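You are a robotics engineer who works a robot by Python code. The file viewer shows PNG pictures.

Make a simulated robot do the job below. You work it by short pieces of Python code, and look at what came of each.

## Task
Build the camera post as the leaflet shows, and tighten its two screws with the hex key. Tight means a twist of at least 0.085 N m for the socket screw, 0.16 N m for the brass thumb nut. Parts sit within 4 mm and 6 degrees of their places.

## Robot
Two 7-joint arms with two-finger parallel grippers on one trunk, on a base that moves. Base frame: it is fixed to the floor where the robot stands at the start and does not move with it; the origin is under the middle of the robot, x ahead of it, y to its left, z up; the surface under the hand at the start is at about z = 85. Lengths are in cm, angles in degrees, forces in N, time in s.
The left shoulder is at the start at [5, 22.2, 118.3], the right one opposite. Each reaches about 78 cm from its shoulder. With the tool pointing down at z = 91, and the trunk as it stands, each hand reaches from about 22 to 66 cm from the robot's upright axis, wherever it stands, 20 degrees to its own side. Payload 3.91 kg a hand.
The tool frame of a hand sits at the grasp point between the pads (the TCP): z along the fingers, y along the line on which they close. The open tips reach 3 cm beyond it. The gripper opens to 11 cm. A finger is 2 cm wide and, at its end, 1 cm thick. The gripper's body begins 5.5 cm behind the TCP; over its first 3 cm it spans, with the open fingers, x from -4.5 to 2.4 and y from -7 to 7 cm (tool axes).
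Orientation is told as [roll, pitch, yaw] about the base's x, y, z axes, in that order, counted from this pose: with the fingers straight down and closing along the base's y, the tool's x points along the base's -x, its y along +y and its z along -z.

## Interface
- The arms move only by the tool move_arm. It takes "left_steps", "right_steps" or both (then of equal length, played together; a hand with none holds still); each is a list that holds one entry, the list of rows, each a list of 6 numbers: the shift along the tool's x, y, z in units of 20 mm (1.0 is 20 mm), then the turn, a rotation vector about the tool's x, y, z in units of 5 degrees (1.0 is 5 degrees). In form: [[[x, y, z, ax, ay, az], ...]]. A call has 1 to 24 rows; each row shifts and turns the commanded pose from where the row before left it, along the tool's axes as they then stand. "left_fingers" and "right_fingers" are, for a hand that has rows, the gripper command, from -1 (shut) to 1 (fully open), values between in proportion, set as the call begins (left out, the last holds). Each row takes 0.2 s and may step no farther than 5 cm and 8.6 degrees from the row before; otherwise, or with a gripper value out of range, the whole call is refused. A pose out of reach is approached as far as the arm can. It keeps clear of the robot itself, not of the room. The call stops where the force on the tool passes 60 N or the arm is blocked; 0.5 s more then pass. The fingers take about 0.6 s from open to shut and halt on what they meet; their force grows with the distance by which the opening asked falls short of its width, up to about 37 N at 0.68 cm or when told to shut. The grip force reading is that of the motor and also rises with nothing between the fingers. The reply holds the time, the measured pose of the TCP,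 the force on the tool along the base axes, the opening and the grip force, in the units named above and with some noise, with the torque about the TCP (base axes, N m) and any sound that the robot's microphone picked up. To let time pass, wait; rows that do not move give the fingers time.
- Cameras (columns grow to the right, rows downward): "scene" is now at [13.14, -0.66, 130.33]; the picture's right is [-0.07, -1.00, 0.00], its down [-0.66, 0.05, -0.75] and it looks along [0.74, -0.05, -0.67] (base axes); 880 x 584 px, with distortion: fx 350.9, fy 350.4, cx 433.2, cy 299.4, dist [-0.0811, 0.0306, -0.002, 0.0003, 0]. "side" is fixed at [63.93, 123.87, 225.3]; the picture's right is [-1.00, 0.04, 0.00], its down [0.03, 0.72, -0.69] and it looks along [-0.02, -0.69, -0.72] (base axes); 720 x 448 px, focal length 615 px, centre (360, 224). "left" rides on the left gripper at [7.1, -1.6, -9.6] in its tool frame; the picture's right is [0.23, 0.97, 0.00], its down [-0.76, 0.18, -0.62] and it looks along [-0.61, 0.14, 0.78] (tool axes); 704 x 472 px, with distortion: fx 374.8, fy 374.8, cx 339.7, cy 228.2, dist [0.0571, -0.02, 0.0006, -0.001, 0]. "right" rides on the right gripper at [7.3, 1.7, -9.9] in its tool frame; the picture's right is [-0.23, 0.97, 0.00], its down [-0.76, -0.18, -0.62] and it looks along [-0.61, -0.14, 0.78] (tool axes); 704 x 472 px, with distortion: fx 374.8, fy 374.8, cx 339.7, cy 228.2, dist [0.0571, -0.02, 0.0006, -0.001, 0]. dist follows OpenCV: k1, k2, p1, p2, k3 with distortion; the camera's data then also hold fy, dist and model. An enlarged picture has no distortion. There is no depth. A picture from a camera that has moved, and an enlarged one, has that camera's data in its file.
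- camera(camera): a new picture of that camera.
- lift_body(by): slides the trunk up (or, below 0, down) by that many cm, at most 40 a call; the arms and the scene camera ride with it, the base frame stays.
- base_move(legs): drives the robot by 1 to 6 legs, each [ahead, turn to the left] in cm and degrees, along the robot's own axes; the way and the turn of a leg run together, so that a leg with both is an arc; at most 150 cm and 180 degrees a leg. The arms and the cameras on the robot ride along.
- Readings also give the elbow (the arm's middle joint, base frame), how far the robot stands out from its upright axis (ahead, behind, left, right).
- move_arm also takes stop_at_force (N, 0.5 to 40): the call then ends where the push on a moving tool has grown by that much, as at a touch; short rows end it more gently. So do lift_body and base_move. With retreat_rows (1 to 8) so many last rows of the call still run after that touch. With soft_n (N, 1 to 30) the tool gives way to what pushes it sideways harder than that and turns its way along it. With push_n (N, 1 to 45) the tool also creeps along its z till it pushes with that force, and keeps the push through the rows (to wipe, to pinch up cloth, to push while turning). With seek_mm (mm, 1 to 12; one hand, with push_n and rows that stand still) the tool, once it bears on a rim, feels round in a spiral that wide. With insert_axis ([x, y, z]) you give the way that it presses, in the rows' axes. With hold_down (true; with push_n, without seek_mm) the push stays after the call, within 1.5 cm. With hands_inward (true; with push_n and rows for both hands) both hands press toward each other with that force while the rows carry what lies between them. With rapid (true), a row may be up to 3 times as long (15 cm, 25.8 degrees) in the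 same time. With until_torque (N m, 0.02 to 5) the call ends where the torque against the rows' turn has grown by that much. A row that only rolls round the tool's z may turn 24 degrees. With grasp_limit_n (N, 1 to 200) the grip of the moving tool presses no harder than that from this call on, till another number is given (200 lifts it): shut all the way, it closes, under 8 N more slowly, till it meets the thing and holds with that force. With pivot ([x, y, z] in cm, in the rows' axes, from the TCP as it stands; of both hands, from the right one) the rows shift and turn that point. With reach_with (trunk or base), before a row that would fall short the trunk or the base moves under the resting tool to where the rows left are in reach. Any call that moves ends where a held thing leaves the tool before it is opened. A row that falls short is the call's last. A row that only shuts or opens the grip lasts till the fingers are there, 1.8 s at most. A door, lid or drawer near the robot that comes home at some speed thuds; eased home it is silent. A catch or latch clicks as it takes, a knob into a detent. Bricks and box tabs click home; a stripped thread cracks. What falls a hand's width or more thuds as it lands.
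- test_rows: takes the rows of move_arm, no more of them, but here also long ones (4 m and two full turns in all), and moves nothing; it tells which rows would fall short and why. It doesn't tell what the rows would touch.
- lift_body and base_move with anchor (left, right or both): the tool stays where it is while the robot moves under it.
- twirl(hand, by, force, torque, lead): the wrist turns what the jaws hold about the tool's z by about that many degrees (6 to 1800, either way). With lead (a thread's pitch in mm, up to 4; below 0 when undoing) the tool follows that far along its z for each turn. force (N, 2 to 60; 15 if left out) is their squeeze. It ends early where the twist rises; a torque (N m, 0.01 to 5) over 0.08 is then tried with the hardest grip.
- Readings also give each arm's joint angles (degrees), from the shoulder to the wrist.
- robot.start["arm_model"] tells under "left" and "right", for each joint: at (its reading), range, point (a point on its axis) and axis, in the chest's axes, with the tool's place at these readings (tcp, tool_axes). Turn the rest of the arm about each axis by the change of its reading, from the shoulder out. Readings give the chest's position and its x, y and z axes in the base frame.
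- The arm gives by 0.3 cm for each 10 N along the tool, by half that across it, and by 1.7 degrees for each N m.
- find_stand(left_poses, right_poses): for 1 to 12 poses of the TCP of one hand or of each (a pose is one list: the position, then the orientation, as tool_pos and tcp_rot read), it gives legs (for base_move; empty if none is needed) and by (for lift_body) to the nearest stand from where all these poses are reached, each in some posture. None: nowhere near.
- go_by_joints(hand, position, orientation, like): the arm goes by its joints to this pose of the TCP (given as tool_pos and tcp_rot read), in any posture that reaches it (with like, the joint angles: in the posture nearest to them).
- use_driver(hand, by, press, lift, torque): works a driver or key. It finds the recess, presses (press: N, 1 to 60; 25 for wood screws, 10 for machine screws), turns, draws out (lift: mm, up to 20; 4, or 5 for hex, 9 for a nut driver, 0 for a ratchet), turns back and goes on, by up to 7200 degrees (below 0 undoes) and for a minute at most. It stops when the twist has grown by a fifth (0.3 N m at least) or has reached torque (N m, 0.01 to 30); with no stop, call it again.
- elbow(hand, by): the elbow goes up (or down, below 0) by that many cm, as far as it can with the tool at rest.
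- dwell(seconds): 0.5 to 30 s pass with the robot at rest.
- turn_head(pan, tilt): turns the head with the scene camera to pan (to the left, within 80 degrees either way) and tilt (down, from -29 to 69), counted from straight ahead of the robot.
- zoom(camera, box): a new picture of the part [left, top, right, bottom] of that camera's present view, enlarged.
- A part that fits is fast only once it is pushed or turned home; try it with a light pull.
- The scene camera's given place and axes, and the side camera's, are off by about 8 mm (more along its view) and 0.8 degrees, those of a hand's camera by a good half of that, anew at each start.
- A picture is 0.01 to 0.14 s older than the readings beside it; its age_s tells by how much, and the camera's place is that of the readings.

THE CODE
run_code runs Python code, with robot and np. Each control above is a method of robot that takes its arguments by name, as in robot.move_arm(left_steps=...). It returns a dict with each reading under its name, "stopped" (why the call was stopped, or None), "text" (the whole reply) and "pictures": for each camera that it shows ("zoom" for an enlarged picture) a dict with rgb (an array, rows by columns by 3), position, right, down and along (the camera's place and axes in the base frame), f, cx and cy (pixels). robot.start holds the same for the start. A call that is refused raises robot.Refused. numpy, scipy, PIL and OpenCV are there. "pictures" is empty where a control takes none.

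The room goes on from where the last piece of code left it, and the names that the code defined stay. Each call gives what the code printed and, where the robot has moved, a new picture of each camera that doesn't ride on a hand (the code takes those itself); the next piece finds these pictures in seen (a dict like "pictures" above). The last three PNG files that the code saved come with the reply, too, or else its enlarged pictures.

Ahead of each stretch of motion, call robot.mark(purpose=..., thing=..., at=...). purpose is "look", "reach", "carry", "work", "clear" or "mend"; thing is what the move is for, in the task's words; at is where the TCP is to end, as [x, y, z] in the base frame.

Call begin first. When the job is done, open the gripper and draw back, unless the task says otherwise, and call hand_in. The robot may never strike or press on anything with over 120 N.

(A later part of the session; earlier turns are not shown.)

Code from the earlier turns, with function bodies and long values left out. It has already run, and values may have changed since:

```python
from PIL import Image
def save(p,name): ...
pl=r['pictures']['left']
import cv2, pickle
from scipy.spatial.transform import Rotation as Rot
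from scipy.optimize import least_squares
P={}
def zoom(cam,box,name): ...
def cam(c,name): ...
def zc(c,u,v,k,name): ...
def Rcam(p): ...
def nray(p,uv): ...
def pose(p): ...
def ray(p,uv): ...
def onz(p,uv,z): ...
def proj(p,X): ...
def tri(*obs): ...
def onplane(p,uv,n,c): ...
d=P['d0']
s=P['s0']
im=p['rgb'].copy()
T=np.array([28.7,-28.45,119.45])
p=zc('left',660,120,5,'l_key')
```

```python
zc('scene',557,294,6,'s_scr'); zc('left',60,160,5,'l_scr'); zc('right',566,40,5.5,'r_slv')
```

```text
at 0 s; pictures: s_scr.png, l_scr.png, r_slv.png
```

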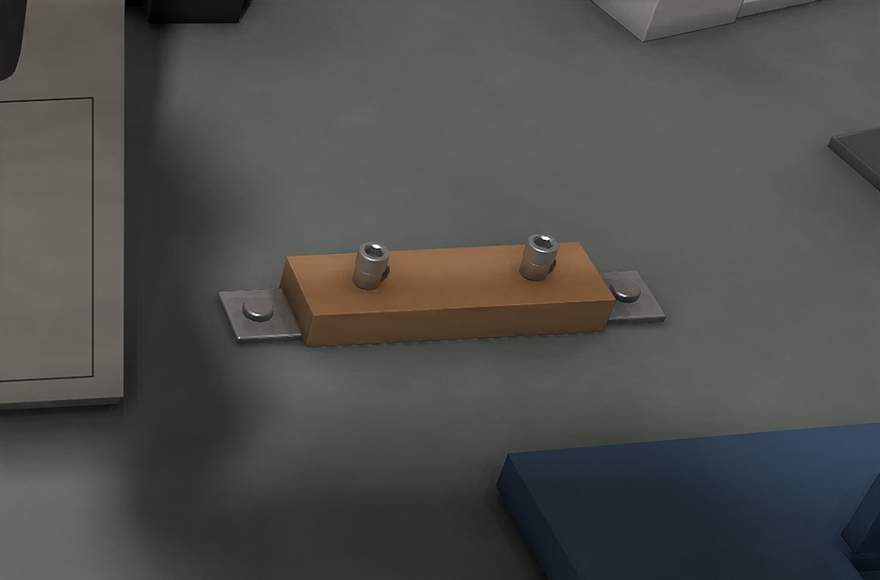

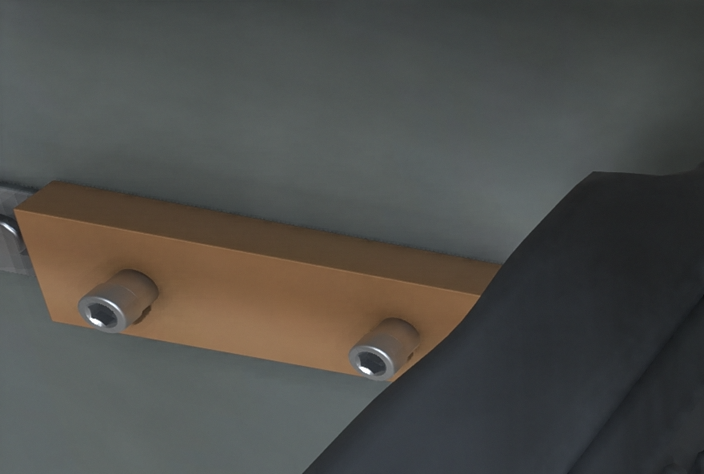

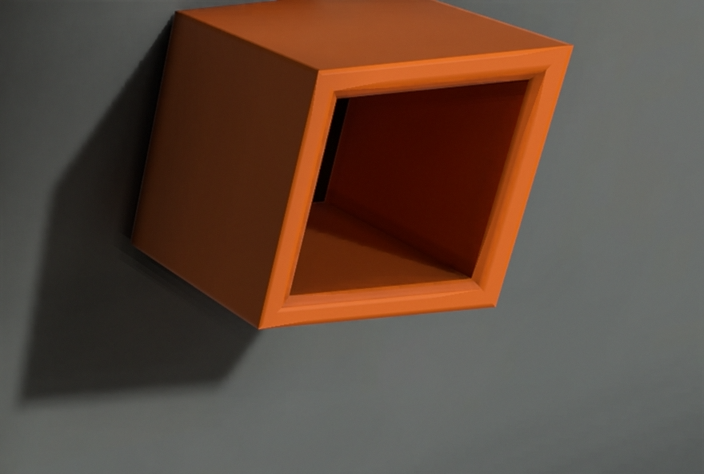

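```python
zc('scene',445,290,6,'s_leaf'); zc('left',270,215,4,'l_leaf'); zc('right',610,150,3.5,'r_post')
```

```text
at 0 s; pictures: s_leaf.png, l_leaf.png, r_post.png
```

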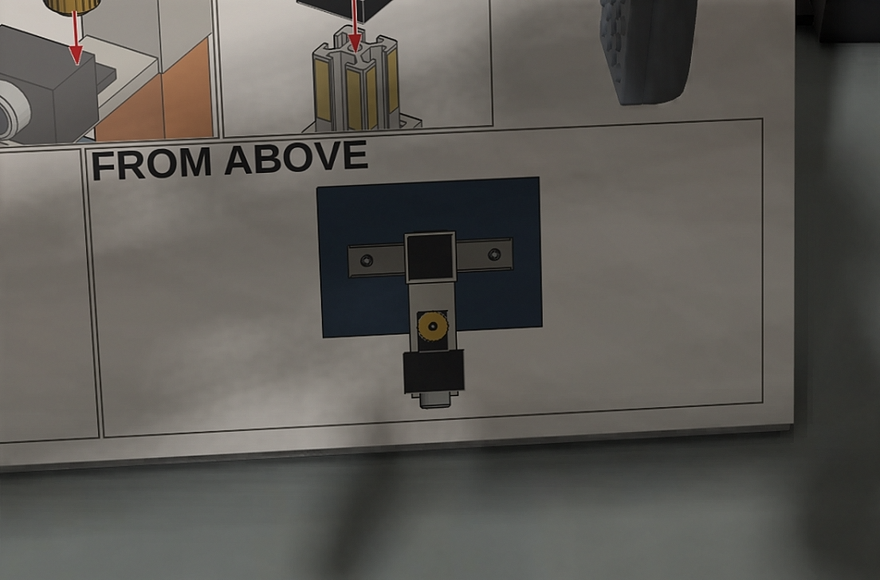

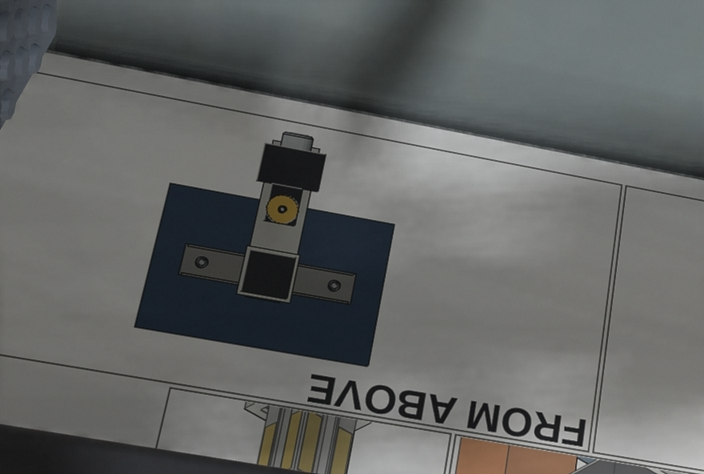

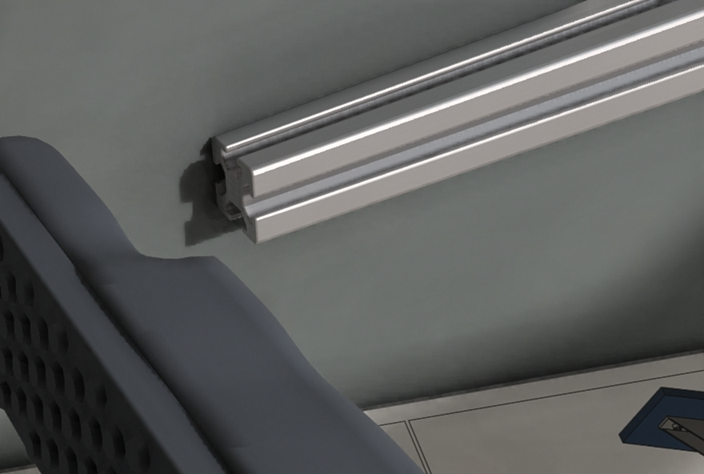

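```python
zc('side',385,165,6,'d_base'); zc('side',415,250,4.8,'d_post'); zc('side',415,352,6,'d_key')
```

```text
at 0 s; pictures: d_base.png, d_post.png, d_key.png
```

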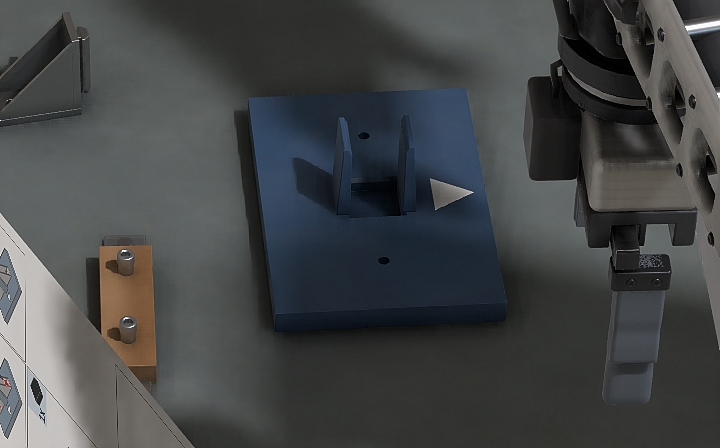

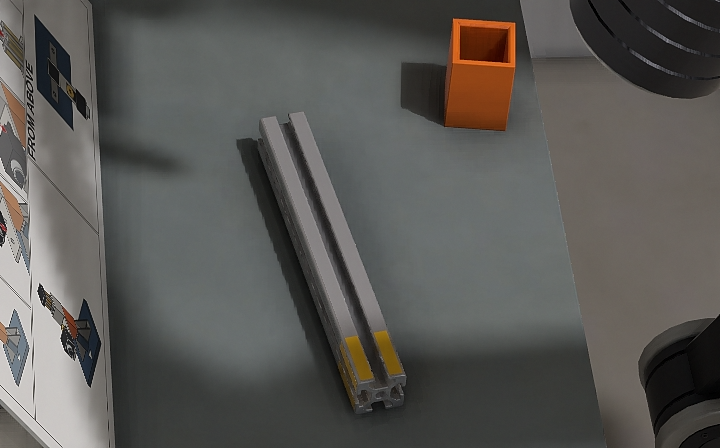

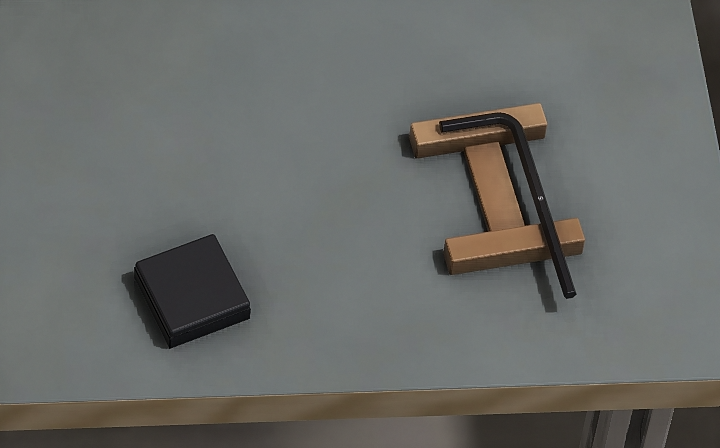

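```python
CAL={c:np.zeros(6) for c in('scene','side','left','right')}
def pose(p,cal=None):
    c=(cal or CAL)[p['cam']]; R=Rcam(p)
    return R@Rot.from_rotvec(np.radians(c[:3])).as_matrix(), np.array(p['position'],float)+R@c[3:]
def rpy2R(rpy): return Rot.from_euler('xyz',rpy,degrees=True).as_matrix()@np.diag([-1.,1,-1])
def R2rpy(R): return Rot.from_matrix(R@np.diag([-1.,1,-1])).as_euler('xyz',degrees=True)
OBS={}; ZG={}
def ob(name,zg=None,**kw):
    OBS.setdefault(name,{}).update(kw)
    if zg: ZG[name]=zg
ob('bFL','plate',s_base=(228,457),r_base=(571,51),d_base=(508,303))
ob('bFR','plate',s_base=(843,395),r_base=(61,177),d_base=(466,88))
ob('bBR','plate',s_base=(565,91),r_base=(196,436),d_base=(248,98))
ob('bBL','plate',s_base=(41,134),r_base=(638,344),d_base=(274,314),s_scr=(509,454))
ob('bhL','plate',s_base=(247.5,270),r_base=(503,233),d_base=(384,260.5))
ob('bhR','plate',s_base=(576,240.5),r_base=(228,295),d_base=(364,135.5))
ob('btip','plate',s_base=(527,405),r_base=(314,133),d_base=(474,192))
ob('btL','plate',s_base=(434,344),r_base=(371,182),d_base=(435,210))
ob('btR','plate',s_base=(522,336),r_base=(299,199),d_base=(429,178))
ob('bFLb','table',s_base=(213,484),r_base=(568,36),d_base=(506,320))
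ob('bFRb','table',s_base=(817,423),r_base=(69,158))
ob('bBLb','table',s_base=(30,163),d_base=(275,332))
ob('t1','ptop',s_post=(64,293),l_post=(639,289),d_post=(359,381))
ob('t2','ptop',s_post=(181,267),l_post=(552,286),d_post=(345,338))
ob('t3','ptop',s_post=(182,290),l_post=(556,266),d_post=(358,336))
ob('t4','ptop',s_post=(62,345),l_post=(655,243),d_post=(389,376))
ob('t5','ptop',s_post=(182,318),l_post=(566,239),d_post=(374,333))
ob('t6','ptop',s_post=(184,341),l_post=(569,217),d_post=(387,331))
ob('pe1','ptop',s_post=(785,137),l_post=(58,270),r_post=(256,243),d_post=(260,119))
ob('pe2','ptop',s_post=(802,181),l_post=(56,219),r_post=(254,196),d_post=(289,114))
ob('k1','rest',s_key=(656,150),l_key=(425,330),d_key=(415,137))
ob('k2','rest',s_key=(709,142),l_key=(372,328),d_key=(410,123))
ob('k3','rest',s_key=(621,365),l_key=(545,54),d_key=(542,104))
ob('k4','rest',s_key=(568,375),l_key=(597,58),d_key=(547,119))
ob('k5','table',s_key=(645,388),l_key=(511,38))
ob('scrL','scr',s_scr=(373.5,250),r_scr=(464,266),l_scr=(371,361),d_base=(128,322))
ob('scrR','scr',s_scr=(543,242),r_scr=(250,301),l_scr=(102,315),d_base=(126,256))
ob('wFR','wood',s_scr=(615,299),r_scr=(155,239),l_scr=(15,208),d_base=(151,245))
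ob('wBR','wood',s_scr=(580,242),r_scr=(177,318),l_scr=(52,321),d_base=(100,246))
ob('wFL','wood',s_scr=(313,315),r_scr=(537,177),d_base=(157,365))
ob('wBL','wood',s_scr=(287,257),r_scr=(548,260))
ob('wFLb','table',s_scr=(306,346),r_scr=(528,144))
ob('vFL','slv',s_slv=(345,317),r_slv=(573,45),d_post=(515,63))
ob('vFR','slv',s_slv=(546,327),r_slv=(318,70),d_post=(515,22))
ob('vBR','slv',s_slv=(531,145),r_slv=(260,329),d_post=(453,19))
ob('vBL','slv',s_slv=(344,136),r_slv=(496,307),d_post=(452,60))
ob('vFRb','table',s_slv=(513,457),r_slv=(176,12))
ob('vFLb','table',s_slv=(330,446),d_post=(506,130))
ob('lf1',s_leaf=(317,187),l_leaf=(369,366)); ob('lf2',s_leaf=(539.5,177),l_leaf=(135,327))
ob('lf3',s_leaf=(542.5,326.5),l_leaf=(170,183)); ob('lf4',s_leaf=(323,337.5),l_leaf=(394,225))
ob('lf5',s_leaf=(104,437),l_leaf=(621,185),r_post=(405,422)); ob('lf6',s_leaf=(433,326),l_leaf=(282.5,209))
ob('bo1',s_grip=(310,347.5),l0=(576,354)); ob('bo2',s_grip=(371,346),l0=(481,341)); ob('bo3',s_grip=(515,342.5),l0=(219,302)); ob('bo4',s_grip=(573,341),l0=(91,286))
PRI={'scene':[.5,.5,.5,.5,.5,.9],'side':[.5,.5,.5,.5,.5,.9],'left':[.28,.28,.28,.28,.28,.45],'right':[.28,.28,.28,.28,.28,.45]}
PX={}
EXTRA=[]
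def BA(verbose=True,names=None):
    names=names or list(OBS); cams=list(CAL); groups=sorted(set(ZG[n] for n in names if n in ZG))
    pics=sorted(set(k for n in names for k in OBS[n]))
    NR={(n,k):nray(P[k],uv) for n in names for k,uv in OBS[n].items()}
    RC={k:Rcam(P[k]) for k in pics}
    X0=[]
    for n in names:
        o=[(P[k],uv) for k,uv in OBS[n].items()]
        X0.append(PX[n] if n in PX else (tri(*o)[0] if len(o)>1 else onz(*o[0],86)))
    X0=np.array(X0)
    g0=[np.mean([X0[i,2] for i,n in enumerate(names) if ZG.get(n)==g]) for g in groups]
    x0=np.r_[np.concatenate([CAL[c] for c in cams]),g0,X0.ravel()]
    lab=[]
    def f(x,L=None):
        cal={c:x[6*i:6*i+6] for i,c in enumerate(cams)}; G=dict(zip(groups,x[24:24+len(groups)])); X=dict(zip(names,x[24+len(groups):].reshape(-1,3)))
        dR={c:Rot.from_rotvec(np.radians(cal[c][:3])).as_matrix() for c in cams}
        ps={k:(RC[k]@dR[P[k]['cam']],P[k]['position']+RC[k]@cal[P[k]['cam']][3:]) for k in pics}
        r=[cal[c]/PRI[c] for c in cams]
        for n in names:
            for k in OBS[n]:
                R,t=ps[k]; c=(X[n]-t)@R; e=(c[:2]/c[2]-NR[n,k][:2])*P[k]['f']
                r.append(e/1.2)
                if L is not None: L.append((float(np.hypot(*e)),n,k))
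            if n in ZG: r.append([(X[n][2]-G[ZG[n]])/0.02])
        if 'table' in G: r.append([(G['table']-85)/0.4])
        for fn in EXTRA: r.append(np.atleast_1d(fn(X,G)))
        return np.concatenate(r)
    s=least_squares(f,x0,loss='soft_l1',f_scale=2.0,x_scale=1.0,max_nfev=60)
    x=s.x; L=[]; f(x,L)
    for i,c in enumerate(cams): CAL[c]=x[6*i:6*i+6].copy()
    G=dict(zip(groups,x[24:24+len(groups)])); PX.update(zip(names,x[24+len(groups):].reshape(-1,3)))
    sd=np.sqrt(np.diag(np.linalg.pinv(s.jac.T@s.jac)))
    if verbose:
        for i,c in enumerate(cams): print(c,CAL[c],'+-',sd[6*i:6*i+6])
        print({g:round(float(v),3) for g,v in G.items()}); print('rms',np.sqrt(np.mean([l[0]**2 for l in L])),[(round(a,1),b,c) for a,b,c in sorted(L)[::-1][:8]])
    return G
G=BA()
for n in PX: print(n,PX[n])
D=lambda a,b: np.linalg.norm(PX[a]-PX[b])
print(D('bFL','bFR'),D('bBL','bBR'),D('bFL','bBL'),D('bFR','bBR'),D('bhL','bhR'),D('t1','pe1'),D('vFL','vFR'),D('vFR','vBR'),D('scrL','scrR'))
```

```text
scene [ 0.36   0.664  0.296 -0.094  0.642  1.846] +- [0.121 0.153 0.116 0.196 0.198 0.309]
side [-0.25   0.045  0.268  0.197  0.161  0.46 ] +- [0.107 0.134 0.175 0.42  0.384 0.821]
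left [-0.396  0.267  0.124  0.022  0.272 -0.871] +- [0.143 0.134 0.131 0.191 0.2   0.288]
right [ 0.055 -0.236 -0.247 -0.058  0.101 -0.081] +- [0.146 0.17  0.141 0.219 0.21  0.302]
{'plate': 86.089, 'ptop': 87.535, 'rest': 85.748, 'scr': 87.204, 'slv': 90.574, 'table': 84.661, 'wood': 85.914}
rms 1.0311640014463348 [(6.0, 'k1', 'd_key'), (3.2, 'k3', 'd_key'), (3.1, 'vFL', 'd_post'), (1.9, 'k4', 'd_key'), (1.9, 'scrL', 's_scr'), (1.9, 'vBL', 'd_post'), (1.8, 'k2', 'd_key'), (1.8, 'bFLb', 'r_base')]
bFL [ 41.498 -28.286  86.095]
bFR [ 42.141 -47.25   86.087]
bBR [ 55.053 -46.835  86.086]
bBL [ 54.456 -27.934  86.082]
bhL [ 48.119 -32.082  86.091]
bhR [ 48.478 -43.075  86.088]
btip [ 42.52  -37.772  86.094]
btL [ 44.886 -36.312  86.091]
btR [ 44.972 -39.115  86.091]
bFLb [ 41.565 -28.359  84.672]
bFRb [ 42.17  -47.308  84.66 ]
bBLb [ 54.466 -27.936  84.663]
t1 [44.338 16.955 87.535]
t2 [44.956 13.724 87.54 ]
t3 [44.175 13.555 87.534]
t4 [42.579 16.634 87.535]
t5 [43.184 13.408 87.54 ]
t6 [42.414 13.206 87.535]
pe1 [48.517 -4.403 87.528]
pe2 [46.668 -4.739 87.536]
k1 [43.423 34.258 85.764]
k2 [43.632 33.131 85.73 ]
k3 [37.757 32.354 85.736]
k4 [37.587 33.389 85.762]
k5 [37.765 32.376 84.659]
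scrL [ 62.625 -26.373  87.204]
scrR [ 62.643 -31.96   87.204]
wFR [ 61.141 -34.121  85.908]
wBR [ 64.1   -34.156  85.913]
wFL [ 61.165 -24.162  85.918]
wBL [ 64.13  -24.189  85.915]
wFLb [ 61.118 -24.183  84.659]
vFL [32.373 -5.381 90.58 ]
vFR [31.835 -9.319 90.569]
vBR [35.79  -9.847 90.571]
vBL [36.327 -5.92  90.579]
vFRb [31.826 -9.324 84.656]
vFLb [32.381 -5.376 84.66 ]
lf1 [62.675 -3.307 91.995]
lf2 [62.805 -9.899 91.872]
lf3 [60.504 -9.894 88.02 ]
lf4 [60.591 -3.32  87.961]
lf5 [59.138  3.323 85.774]
lf6 [60.539 -6.595 88.236]
bo1 [ 38.511   3.425 119.874]
bo2 [ 38.519   1.361 119.897]
bo3 [ 38.539  -3.666 119.863]
bo4 [ 38.568  -5.736 119.859]
18.974664275959373 18.910648668289358 12.963237119219084 12.91880470236577 10.999851781942391 21.762279229669314 3.9739089066082984 3.9898251541335847 5.586880866047465
at 0 s; pictures: none, as the robot has not moved
```

```python
OBS['k1'].pop('d_key'); 
zt=G['table']
p=P['s_key']
print('key',[onz(p,uv,zt+1.35) for uv in [(148,388),(660,180),(560,313),(640,240)]], [onz(P['d_key'],uv,zt+1.35) for uv in [(570,294),(440,126)]])
p=P['s_gusL']
print('gusL',[onz(p,uv,zt) for uv in [(406,374),(573,314)]])
def vert(p,uv,xy):
    o,d=ray(p,uv); s=np.dot(np.array(xy)-o[:2],d[:2])/np.dot(d[:2],d[:2]); return o+s*d
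g=onz(p,(406,374),zt); print(vert(p,(344,246),g[:2]),vert(p,(403,366),g[:2]))
p=P['s_base']
print('pocket',[onz(p,uv,G['plate']) for uv in [(332,205),(342,223),(397,299),(413,315),(501,305),(429,216)]])
g=onz(p,(413,315),G['plate']); print('upr',vert(p,(471,196),g[:2]))
zc('scene',643,274,6,'s_gusR'); zc('scene',610,237,6,'s_car'); zc('side',312,142,6,'d_gusR')
```

```text
key [array([37.928, 42.437, 86.011]), array([42.403, 33.58 , 86.011]), array([39.023, 34.186, 86.011]), array([40.782, 33.265, 86.011])] [array([37.828, 42.235, 86.011]), array([42.387, 33.618, 86.011])]
gusL [array([69.494, 36.593, 84.661]), array([72.482, 31.886, 84.661])]
[69.571 36.478 90.086] [69.513 36.566 85.005]
pocket [array([ 50.549, -36.087,  86.089]), array([ 49.774, -36.017,  86.089]), array([ 46.635, -36.125,  86.089]), array([ 45.996, -36.281,  86.089]), array([ 46.151, -39.18 ,  86.089]), array([ 49.838, -38.962,  86.089])]
upr [ 46.252 -36.049  91.121]
at 0 s; pictures: s_gusR.png, s_car.png, d_gusR.png
```

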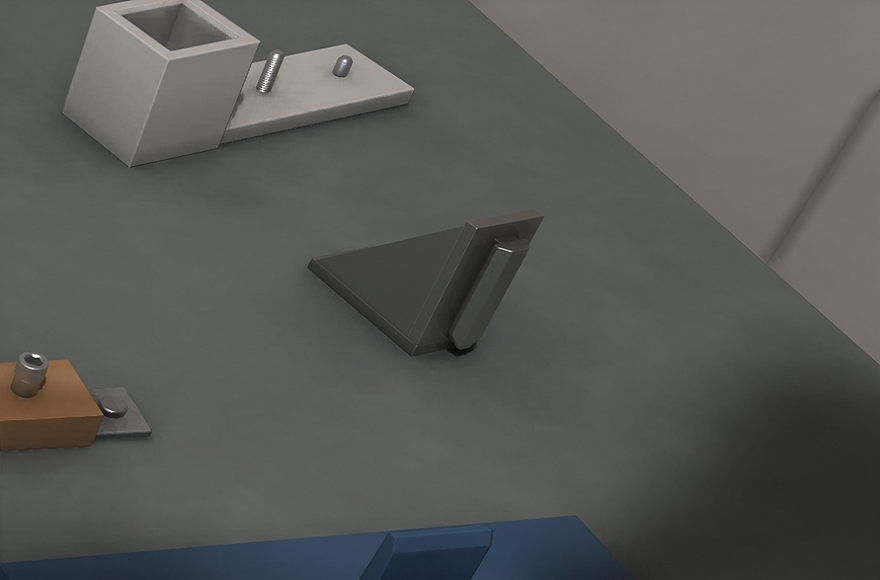

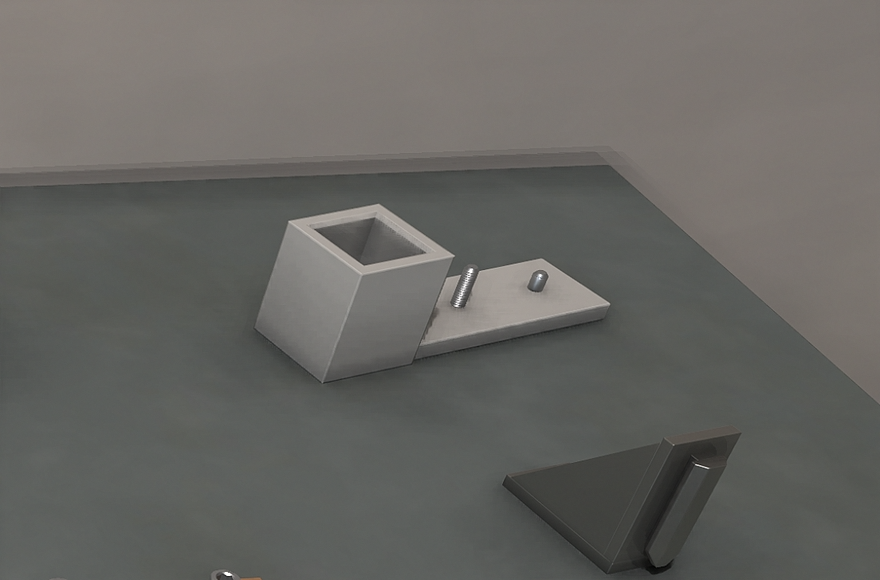

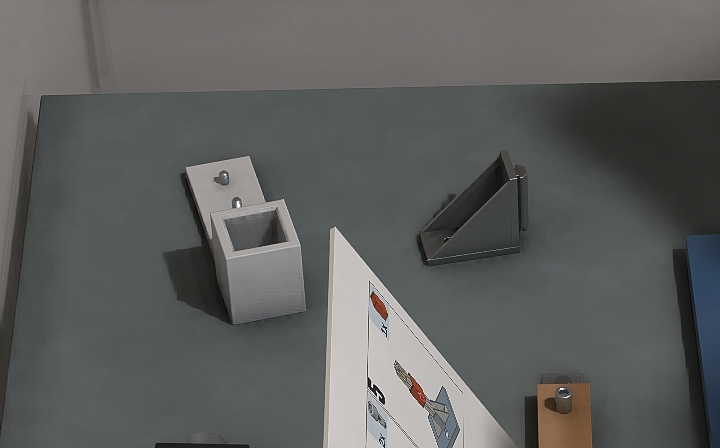

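```python
zc('side',292,332,6,'d_gusL'); zc('scene',163,350,6,'s_cap'); zc('scene',520,236,6,'s_cam')
```

```text
at 0 s; pictures: d_gusL.png, s_cap.png, s_cam.png
```

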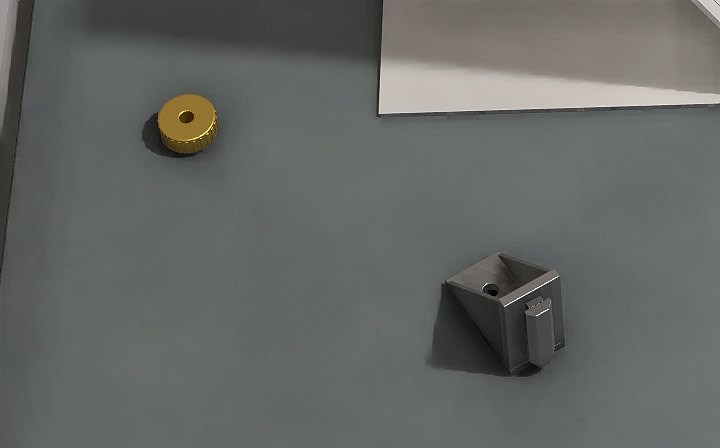

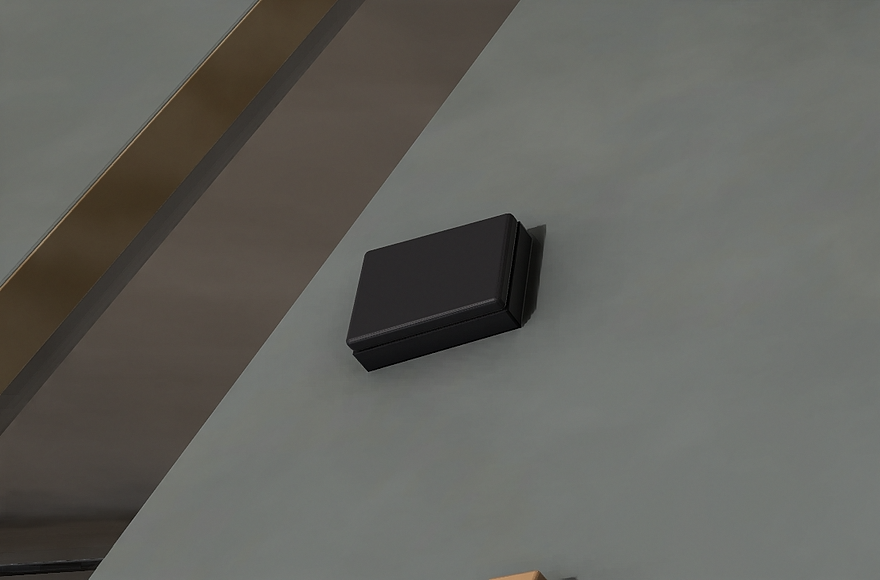

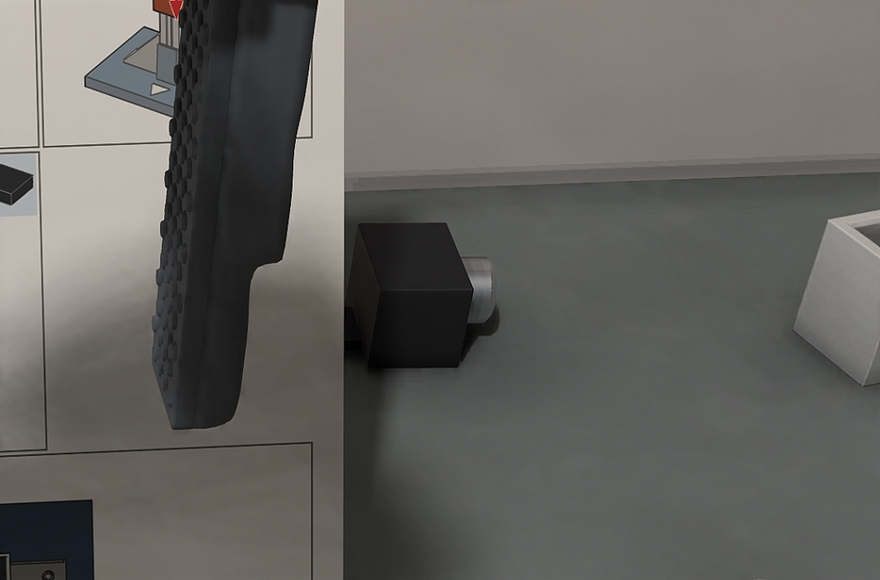

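```python
ob('gR_bL','table',s_gusR=(413,355),d_gusR=(520,253),r_gus=(385,153))
ob('gR_tL','table',s_gusR=(308,266),d_gusR=(428,265),r_gus=(478,271))
ob('gR_uL','gtop',s_gusR=(476,229),d_gusR=(517,178),r_gus=(361,306))
ob('gR_uR','gtop',s_gusR=(544,217),d_gusR=(506,151),r_gus=(271,333))
ob('gL_b1','table',s_gusL=(406,374),d_gusL=(566,347))
ob('gL_u1','gtop',s_gusL=(346,245),d_gusL=(558,276))
ob('gL_u2','gtop',s_gusL=(323,206),d_gusL=(504,305))
ob('gL_t1','table',s_gusL=(573,314))
ob('cFL','ctop',s_car=(362,273),d_gusR=(300,246)); ob('cFR','ctop',s_car=(454,256),d_gusR=(285,199))
ob('cBR','ctop',s_car=(379,204),d_gusR=(210,213)); ob('cBL','ctop',s_car=(289,222),d_gusR=(224,259))
ob('cFLb','table',s_car=(323,382),d_gusR=(305,312)); ob('cBLb','table',s_car=(255,328),d_gusR=(232,324))
ob('cs1','shelf',s_car=(610,304),d_gusR=(249,156)); ob('cs2','shelf',s_car=(541,259),d_gusR=(186,167))
ob('cstud',s_car=(472,267),d_gusR=(237,200)); ob('cpin',s_car=(541,273),d_gusR=(224,174))
ob('mFL','mtop',s_cam=(376,290),d_cam=(272,203)); ob('mFR','mtop',s_cam=(473,289),d_cam=(267,160)); ob('mBR','mtop',s_cam=(446,223),d_cam=(181,159)); ob('mBL','mtop',s_cam=(359,224),d_cam=(174,202))
ob('mFLb','table',s_cam=(368,367),d_cam=(266,245))
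ob('cap1','table',s_cap=(369,371),d_key=(251,318)); ob('cap2','table',s_cap=(520,327))
G=BA()
for n in PX:
    if n[:2] in('gR','gL','cF','cB','cs','cp','mF','mB','ca'): print(n,PX[n])
print(D('gR_bL','gR_tL'),D('gR_uL','gR_uR'),D('cFL','cFR'),D('cFL','cBL'),D('cs1','cs2'),D('mFL','mFR'),D('mFL','mBL'),D('cap1','cap2'))
zt=G['table']
print('nut',onz(P['d_gusL'],(186.5,117),zt+1.0),onz(P['d_gusL'],(158,117),zt+1.0),onz(P['d_gusL'],(217,117),zt+1.0))
print('leaf',[onz(P['d_gusL'],uv,zt) for uv in [(378,117)]],onz(P['d_leaf'],(452,414),zt), tri((P['d_leaf'],(225,191)),(P['s_grip'],(111,305))),tri((P['d_gusR'],(333,228)),(P['s_grip'],(631,294))))
print('table',[onz(P['s0'],uv,zt) for uv in [(18,520),(440,490),(870,447),(640,215),(225,230)]])
```

```text
scene [ 0.511  0.544  0.272 -0.068  0.699  1.828] +- [0.073 0.131 0.099 0.192 0.192 0.302]
side [-0.306  0.082  0.236  0.015 -0.014  0.413] +- [0.072 0.116 0.133 0.392 0.315 0.803]
left [-0.537  0.333  0.072  0.049  0.268 -0.893] +- [0.109 0.113 0.118 0.188 0.195 0.281]
right [-0.104 -0.105 -0.245 -0.047  0.034 -0.036] +- [0.108 0.135 0.124 0.215 0.204 0.293]
{'ctop': 89.634, 'gtop': 90.205, 'mtop': 88.279, 'plate': 86.18, 'ptop': 87.601, 'rest': 85.783, 'scr': 87.305, 'shelf': 85.428, 'slv': 90.613, 'table': 84.712, 'wood': 86.018}
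rms 0.9982996571149897 [(4.2, 'mFL', 's_cam'), (3.7, 'mFL', 'd_cam'), (3.4, 'vFL', 'd_post'), (3.3, 'k4', 'd_key'), (2.2, 'vBL', 'd_post'), (2.2, 'bFLb', 'd_base'), (2.2, 'scrL', 's_scr'), (2.1, 'gL_u1', 'd_gusL')]
gR_bL [ 64.983 -47.417  84.711]
gR_tL [ 70.444 -46.348  84.713]
gR_uL [ 65.016 -47.38   90.208]
gR_uR [ 65.55  -50.109  90.2  ]
gL_b1 [69.581 36.799 84.712]
gL_u1 [69.678 36.629 90.195]
gL_u2 [71.942 38.176 90.22 ]
gL_t1 [72.628 32.089 84.712]
cFL [ 77.576 -42.514  89.636]
cFR [ 78.563 -46.688  89.638]
cBR [ 82.841 -45.646  89.634]
cBL [ 81.814 -41.451  89.627]
cFLb [ 77.59  -42.524  84.709]
cBLb [ 81.788 -41.485  84.708]
cs1 [ 81.286 -56.28   85.428]
cs2 [ 85.064 -55.309  85.428]
cstud [ 81.629 -49.813  87.251]
cpin [ 82.639 -53.691  86.201]
mFL [ 79.851 -23.35   88.298]
mFR [ 80.05  -27.145  88.276]
mBR [ 85.108 -27.498  88.275]
mBL [ 85.314 -23.979  88.27 ]
mFLb [ 80.329 -23.676  84.715]
cap1 [51.458 42.026 84.707]
cap2 [52.763 38.52  84.712]
5.564590964993045 2.7802065555880886 4.288945426347891 4.369077690687356 3.9006633112548457 3.7997512002481972 5.4987828917025645 3.7414132252140924
nut [86.785 24.674 85.712] [88.085 24.621 85.712] [85.394 24.731 85.712]
leaf [array([78.153, 24.325, 84.712])] [58.919 24.016 84.712] (array([ 73.927,  24.389, 111.09 ]), [0.002, 0.002]) (array([ 73.826, -17.492, 111.056]), [0.01, 0.01])
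table [array([29.767, 44.913, 84.712]), array([29.563, -2.859, 84.712]), array([ 29.595, -59.99 ,  84.712]), array([ 94.322, -63.995,  84.712]), array([94.683, 45.538, 84.712])]
at 0 s; pictures: none, as the robot has not moved
```

```python
p=zoom('side',[455,195,635,307],'d_hip'); p2=zoom('side',[450,270,640,388],'d_knee')
print(onz(P['d_rob'],(445,417),0.5))
```

```text
[-2.979 20.282  0.5  ]
at 0 s; pictures: d_hip.png, d_knee.png
```

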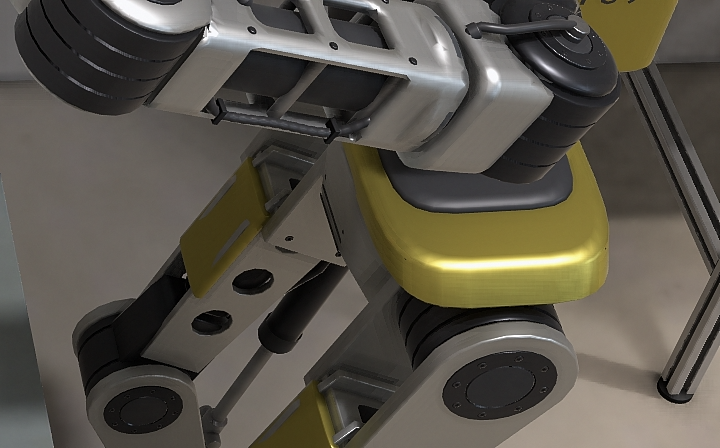

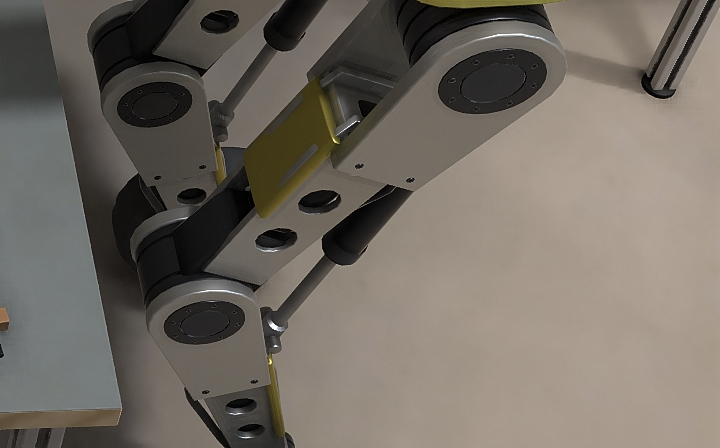

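```python
p=P['d_knee']
for yl in(16,18,20,22): print(yl,onplane(p,(204,322),[0,1,0],yl),onplane(p,(154,102),[0,1,0],-(yl-9)),'hip',onplane(p,(492,80),[0,1,0],yl),'thigh plate',onplane(p,(318,80),[0,1,0],yl-8),onplane(p,(336,145),[0,1,0],yl-1))
p=P['d_hip']
for y in(12,14,16,18): print(y,'yellow',onplane(p,(400,270),[0,1,0],y),onplane(p,(500,300),[0,1,0],y+2),onplane(p,(343,148),[0,1,0],0),'gray',onplane(p,(325,200),[0,1,0],0),onplane(p,(368,295),[0,1,0],y-4))
```

```text
16 [11.881 16.    45.625] [12.236 -7.    47.024] hip [-4.871 16.    79.773] thigh plate [ 4.819  8.    69.772] [ 5.125 15.    70.366]
18 [12.848 18.    48.96 ] [11.444 -9.    44.298] hip [-3.592 18.    82.473] thigh plate [ 5.841 10.    72.459] [ 6.207 17.    73.215]
20 [13.815 20.    52.295] [ 10.653 -11.     41.572] hip [-2.314 20.    85.174] thigh plate [ 6.864 12.    75.145] [ 7.29  19.    76.064]
22 [14.782 22.    55.631] [  9.861 -13.     38.845] hip [-1.035 22.    87.874] thigh plate [ 7.886 14.    77.831] [ 8.373 21.    78.912]
12 yellow [ 3.471 12.    88.463] [-3.574 14.    87.147] [ 4.696  0.    88.484] gray [ 4.835  0.    82.575] [ 3.085  8.    80.717]
14 yellow [ 4.554 14.    90.911] [-2.343 16.    89.664] [ 4.696  0.    88.484] gray [ 4.835  0.    82.575] [ 4.137 10.    83.214]
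16 yellow [ 5.638 16.    93.359] [-1.111 18.    92.18 ] [ 4.696  0.    88.484] gray [ 4.835  0.    82.575] [ 5.189 12.    85.711]
18 yellow [ 6.721 18.    95.806] [ 0.121 20.    94.696] [ 4.696  0.    88.484] gray [ 4.835  0.    82.575] [ 6.242 14.    88.208]
at 0 s; pictures: none, as the robot has not moved
```

```python
print(P['l0']['rd'])
AM=robot.start['arm_model']
def rv(v): return Rot.from_rotvec(v).as_matrix()
def Rz(a): return rv([0,0,np.radians(a)])
def unit(v): v=np.array(v,float); return v/np.linalg.norm(v)
def fk(h,q,full=False):
    m=AM[h]; R=np.eye(3); t=np.zeros(3); pts=[];axs=[]
    for a0,p,ax,a in zip(m['at'],m['point'],m['axis'],q):
        p=np.array(p);ax=unit(ax); pts.append(R@p+t); axs.append(R@ax)
        Ri=rv(ax*np.radians(a-a0)); t=t+R@(p-Ri@p); R=R@Ri
    T=R@np.array(m['tcp'])+t; RT=R@np.array(m['tool_axes']).T
    return (T,RT,np.array(pts),np.array(axs)) if full else (T,RT)
for h in AM:
    T,RT,pts,axs=fk(h,AM[h]['at'],True); print(h,np.linalg.norm(pts[3]-pts[1]),np.linalg.norm(pts[5]-pts[3]),np.linalg.norm(pts[5]-pts[1]),np.linalg.norm(T-pts[5]))
    q=list(AM[h]['at']); 
    for e in(2,10,20,30,144):
        q[3]=e; _,_,pts,_=fk(h,q,True); print(e,np.linalg.norm(pts[5]-pts[1]))
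print(robot.test_rows(left_steps=[[[0,0,0.1,0,0,0]]]))
for h,k in(('left','l0'),('right','r0')):
    R=rpy2R(robot.start[h+'_tcp_rot']); print(R.T@(P[k]['position']-np.array(robot.start[h+'_tool_pos'])), R.T@Rcam(P[k]))
    T,RT=fk(h,robot.start[h+'_joint angles']); T=T+robot.start['chest position']; print(RT.T@(P[k]['position']-T), RT.T@Rcam(P[k]))
```

```text
{'stopped': None, 'text': 'taken', 'taken': ''}
left 29.82238253392911 28.873389132555946 44.75431934461746 19.0
2 58.62000430501362
10 58.68519046308923
20 58.364815348852346
30 57.60036775781254
144 21.92181765946498
right 29.830368754006376 28.866724788240177 31.675102209779844 19.000002631578763
2 58.62132801067514
10 58.68651094828266
20 58.3661260398448
30 57.60166237732815
144 21.92280504583143
{'stopped': None, 'text': 'every row is in reach', 'every row is in reach': '', 'pictures': {}}
[ 7.086 -1.69  -9.388] [[ 0.228 -0.761 -0.607]
 [ 0.974  0.179  0.142]
 [ 0.001 -0.624  0.782]]
[ 7.096 -1.791 -9.462] [[ 0.228 -0.762 -0.606]
 [ 0.974  0.179  0.142]
 [ 0.    -0.623  0.782]]
[ 7.41   1.746 -9.806] [[-0.23  -0.762 -0.605]
 [ 0.973 -0.182 -0.141]
 [-0.002 -0.621  0.783]]
[ 7.382  1.635 -9.735] [[-0.229 -0.763 -0.605]
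 [ 0.973 -0.179 -0.142]
 [-0.    -0.621  0.784]]
at 0 s; pictures: scene, side
```

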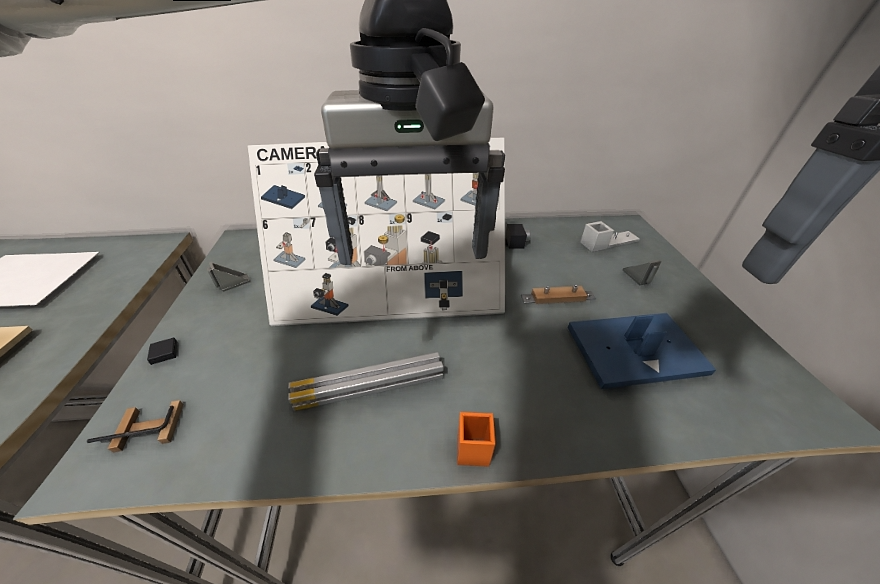

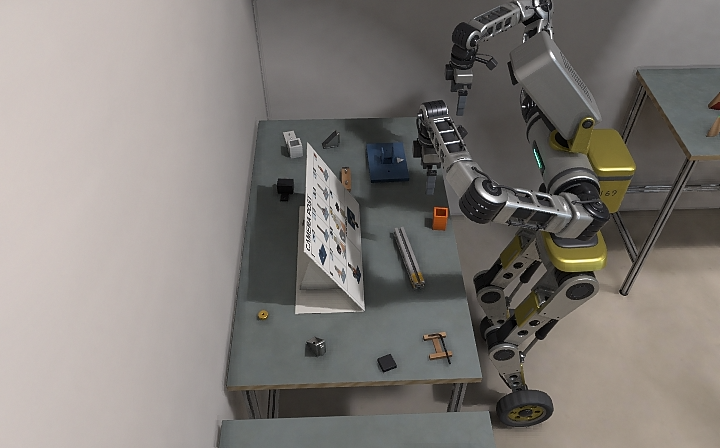

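```python
from scipy.spatial.transform import Slerp
from scipy.interpolate import CubicSpline, PchipInterpolator
S=dict(robot.start); LOG=[]
MOUNT={}; MS={'left':[],'right':[]}
def rawcam(h):
    p=robot.camera(camera=h)['pictures'][h]; return Rcam(p),np.array(p['position'],float)
def addmount(h,r):
    Rc,tc=rawcam(h); R=rpy2R(r[h+'_tcp_rot']); MS[h].append((R.T@(tc-np.array(r[h+'_tool_pos'])),R.T@Rc))
for h,k in(('left','l0'),('right','r0')):
    R=rpy2R(S[h+'_tcp_rot']); MS[h].append((R.T@(P[k]['position']-np.array(S[h+'_tool_pos'])),R.T@Rcam(P[k])))
NOM={'left':np.array([7.1,-1.6,-9.6]),'right':np.array([7.3,1.7,-9.9])}
def updmount():
    for h in MS:
        t=np.mean([m[0] for m in MS[h]],0); t=np.clip(t,NOM[h]-.05,NOM[h]+.05) if len(MS[h])>5 else NOM[h]
        MOUNT[h]=(t,Rot.from_matrix([m[1] for m in MS[h]]).mean().as_matrix())
updmount()
def toolof(p,h=None):
    h=h or p['cam']; t,Rm=MOUNT[h]; R=Rcam(p)@Rm.T; return np.array(p['position'],float)-R@t,R
def tool(h):
    return toolof(robot.camera(camera=h)['pictures'][h],h)
def ori(z,x):
    z=unit(z); x=np.array(x,float); x=unit(x-z*(x@z)); return np.array([x,np.cross(z,x),z]).T
def dirv(a): return np.array([np.cos(np.radians(a)),np.sin(np.radians(a)),0])
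EZ=np.array([0,0,1.])
def lean(az,tilt,camout):
    "wrist leans toward azimuth az by tilt; camera on the outer (lower) side if camout"
    e=dirv(az); t=np.radians(tilt); return ori(-e*np.sin(t)-EZ*np.cos(t),e if camout else -e)
def ang(A,B): return np.degrees(Rot.from_matrix(A.T@B).magnitude())
def path(wps,v=3.5,w=7.0,n=None,ease=True):
    "smooth path through poses; returns list of poses (without the first)"
    ps=np.array([a[0] for a in wps],float); Rs=Rot.from_matrix([a[1] for a in wps])
    seg=[max(np.linalg.norm(ps[i+1]-ps[i])/v,ang(wps[i][1],wps[i+1][1])/w,1e-3) for i in range(len(wps)-1)]
    s=np.r_[0,np.cumsum(seg)]
    fp=PchipInterpolator(s,ps) if len(wps)>2 else (lambda t:ps[0]+(ps[1]-ps[0])*t/s[-1])
    sl=Slerp(s,Rs)
    N=n or max(1,int(np.ceil(s[-1]+(1.5 if ease and s[-1]>1.5 else 0))))
    while True:
        sp=np.ones(N)
        if ease and N>=4: sp[0]=.5; sp[-1]=.35; sp[-2]=.75
        t=np.minimum(np.cumsum(sp)/sp.sum()*s[-1],s[-1])
        out=[(np.array(fp(a)),sl(a).as_matrix()) for a in t]
        pr=[wps[0]]+out
        if all(np.linalg.norm(b[0]-a[0])<4.9 and ang(a[1],b[1])<8.5 for a,b in zip(pr,pr[1:])): return out
        N+=1
def rows(p0,ps):
    o=[]
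    for p in ps:
        o.append([float(a) for a in np.r_[p0[1].T@(p[0]-p0[0])/2,np.degrees(Rot.from_matrix(p0[1].T@p[1]).as_rotvec())/5]]); p0=p
    return o
def chest(st=None):
    st=st or S; return np.array(st['chest position'],float),np.array(st['chest axes'],float).T
def stand(x,y,hd,z=118.33): return np.array([x,y,z]),Rz(hd)
def ik(h,T,R,q,ch=None,it=40,pref=0.03):
    c,Rc=ch or chest(); T=Rc.T@(T-c); R=Rc.T@R; q=np.array(q,float); rg=np.array(AM[h]['range'])
    for i in range(it):
        t,r,pts,axs=fk(h,q,True); e=np.r_[(T-t)/20,Rot.from_matrix(R@r.T).as_rotvec()]
        J=np.r_[np.cross(axs,t-pts).T/20,axs.T]
        if i>2 and np.linalg.norm(e)<1e-4: break
        m=np.minimum(q-rg[:,0],rg[:,1]-q); W=np.diag(np.clip(m/25,0.02,1))
        Jp=W@J.T@np.linalg.inv(J@W@J.T+1e-4*np.eye(6)); dq=Jp@e
        if i<3:
            g=np.clip((rg[:,0]+25-q)/25,0,1)-np.clip((q-rg[:,1]+25)/25,0,1); dq+=(np.eye(7)-Jp@J)@g*pref
        dq*=min(1,0.3/max(np.abs(dq).max(),1e-9)); q=np.clip(q+np.degrees(dq),rg[:,0],rg[:,1])
    t,r=fk(h,q); return q,np.linalg.norm(T-t)+ang(R,r)*.3
def boxpts(lo,hi,st=1.0):
    g=[np.linspace(a,b,max(2,int(np.ceil((b-a)/st))+1)) for a,b in zip(lo,hi)]
    X=np.array(np.meshgrid(*g,indexing='ij')).reshape(3,-1).T
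    return X[np.any((X==lo)|(X==hi),1)]
def gripper(h,op):
    d={'body':boxpts([-2.4,-5.5,-11],[2.4,5.5,-5.5]),'block':boxpts([-4.5,-2.2,-11],[-2.4,2.2,-6.3])}
    a=np.linspace(0,2*np.pi,20); d['ring']=np.array([[3.4*np.cos(t),3.4*np.sin(t),z] for t in a for z in(-11,-12.5,-14,-15.5)])
    t,Rm=MOUNT[h]; d['cam']=t+boxpts([-1.35,-1.35,-2.7],[1.35,1.35,0.2],.7)@Rm.T
    d['fing']=np.vstack([boxpts([-1,op/2,0],[1,op/2+1,3],.5),boxpts([-1,op/2,-4],[1,op/2+1.5,0]),boxpts([-1.25,op/2,-5.5],[1.25,op/2+1.6,-4])]); d['fing']=np.vstack([d['fing'],d['fing']*[1,-1,1]])
    return d
OB={}
def addbox(n,c,half,R=np.eye(3)): OB[n]=(np.array(c,float),np.array(half,float),R)
def sdf(n,X):
    c,hf,R=OB[n]; d=np.abs((X-c)@R)-hf; return np.linalg.norm(np.maximum(d,0),axis=1)+np.minimum(d.max(1),0)
ZT=G['table']
addbox('table',[62,-10,ZT-2],[32.5,55,2]); addbox('wall',[101,0,100],[5,200,100])
e=unit([15,0,26.3]); addbox('leaf',[66.5,3.4,97.9],[15.2,21.1,.25],np.array([e,[0,1,0],np.cross(e,[0,1,0])]).T)
addbox('strut',[70,3.4,95],[8,11,10])
addbox('plate',[48.3,-37.55,ZT+.7],[6.5,9.5,.73],Rz(1.85)); addbox('sleeve',[34.1,-7.6,ZT+3],[2,2,3],Rz(-7.7))
addbox('car',[80.2,-44.07,ZT+2.5],[2.2,2.2,2.5],Rz(13.6)); addbox('shelf',[81.9,-51,ZT+1.25],[2,5.2,1.25],Rz(13.6)); addbox('camp',[82.6,-25.5,ZT+1.8],[2.5,2.8,1.8]); addbox('wood',[62.6,-29.2,ZT+1.3],[1.5,5,1.3])
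def sim(h,ps,q=None,ch=None,op=6,skip=(),show=True,every=3):
    q=np.array(q if q is not None else S[h+'_joint angles']); ch=ch or chest(); g=gripper(h,op); best={}; 
    for i,(T,R) in enumerate(ps):
        q,e=ik(h,T,R,q,ch); _,_,pts,axs=fk(h,q,True); pts=pts@ch[1].T+ch[0]; a6=ch[1]@axs[5]
        parts={k:(v@R.T+T,0) for k,v in g.items()}
        parts['fore']=(np.linspace(pts[3],pts[5],15),3.8); parts['drum']=(np.linspace(pts[5]-a6*1.6,pts[5]+a6*1.6,3),3.6); parts['upper']=(np.linspace(pts[1],pts[3],12),5.5)
        for k,(X,r) in parts.items():
            for n in OB:
                if n in skip: continue
                d=sdf(n,X).min()-r
                if d<best.get((k,n),(2.5,))[0]: best[k,n]=(round(float(d),2),i)
        if show and (i%every==0 or i==len(ps)-1 or e>.1): print(i,T.round(1),q.round(0),'elb',pts[3].round(0),'err %.2f'%e)
    print('close:',best); return q
def fing(cm): return float(np.clip(cm/5.5-1,-1,1))
def rep(r,hs):
    for h in hs: print(h,'pos',r[h+'_tool_pos'],'F',r[h+'_wrist_force'],'M',r[h+'_ft_torque'],'open',r[h+'_opening'],'grip',r[h+'_grasp_force'],'q',r[h+'_joint angles'],'elb',r[h+'_elbow'])
    print('t',r['time'],'stopped',r['stopped'],'chest',r['chest position'],{k:v for k,v in r.items() if k not in robot.start})
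def took(r,hs=('left','right'),quiet=False):
    S.update({k:v for k,v in r.items() if k!='pictures'}); LOG.append({k:v for k,v in r.items() if k!='pictures'})
    if not quiet: rep(r,hs)
    return r
# post
pu=unit(np.r_[(PX['pe1']-PX['t1'])[:2],0]); 
print(pu,unit(PX['pe2']-PX['t4']),PX['pe1'],PX['pe2'],PX['t1'],PX['t4'],PX['t3'],PX['t5'])
```

```text
[ 0.193 -0.981  0.   ] [ 0.189 -0.982  0.   ] [48.575 -4.323 87.595] [46.725 -4.663 87.602] [44.37  17.022 87.6  ] [42.61  16.697 87.599] [44.212 13.622 87.599] [43.22  13.472 87.605]
at 0 s; pictures: none, as the robot has not moved
```

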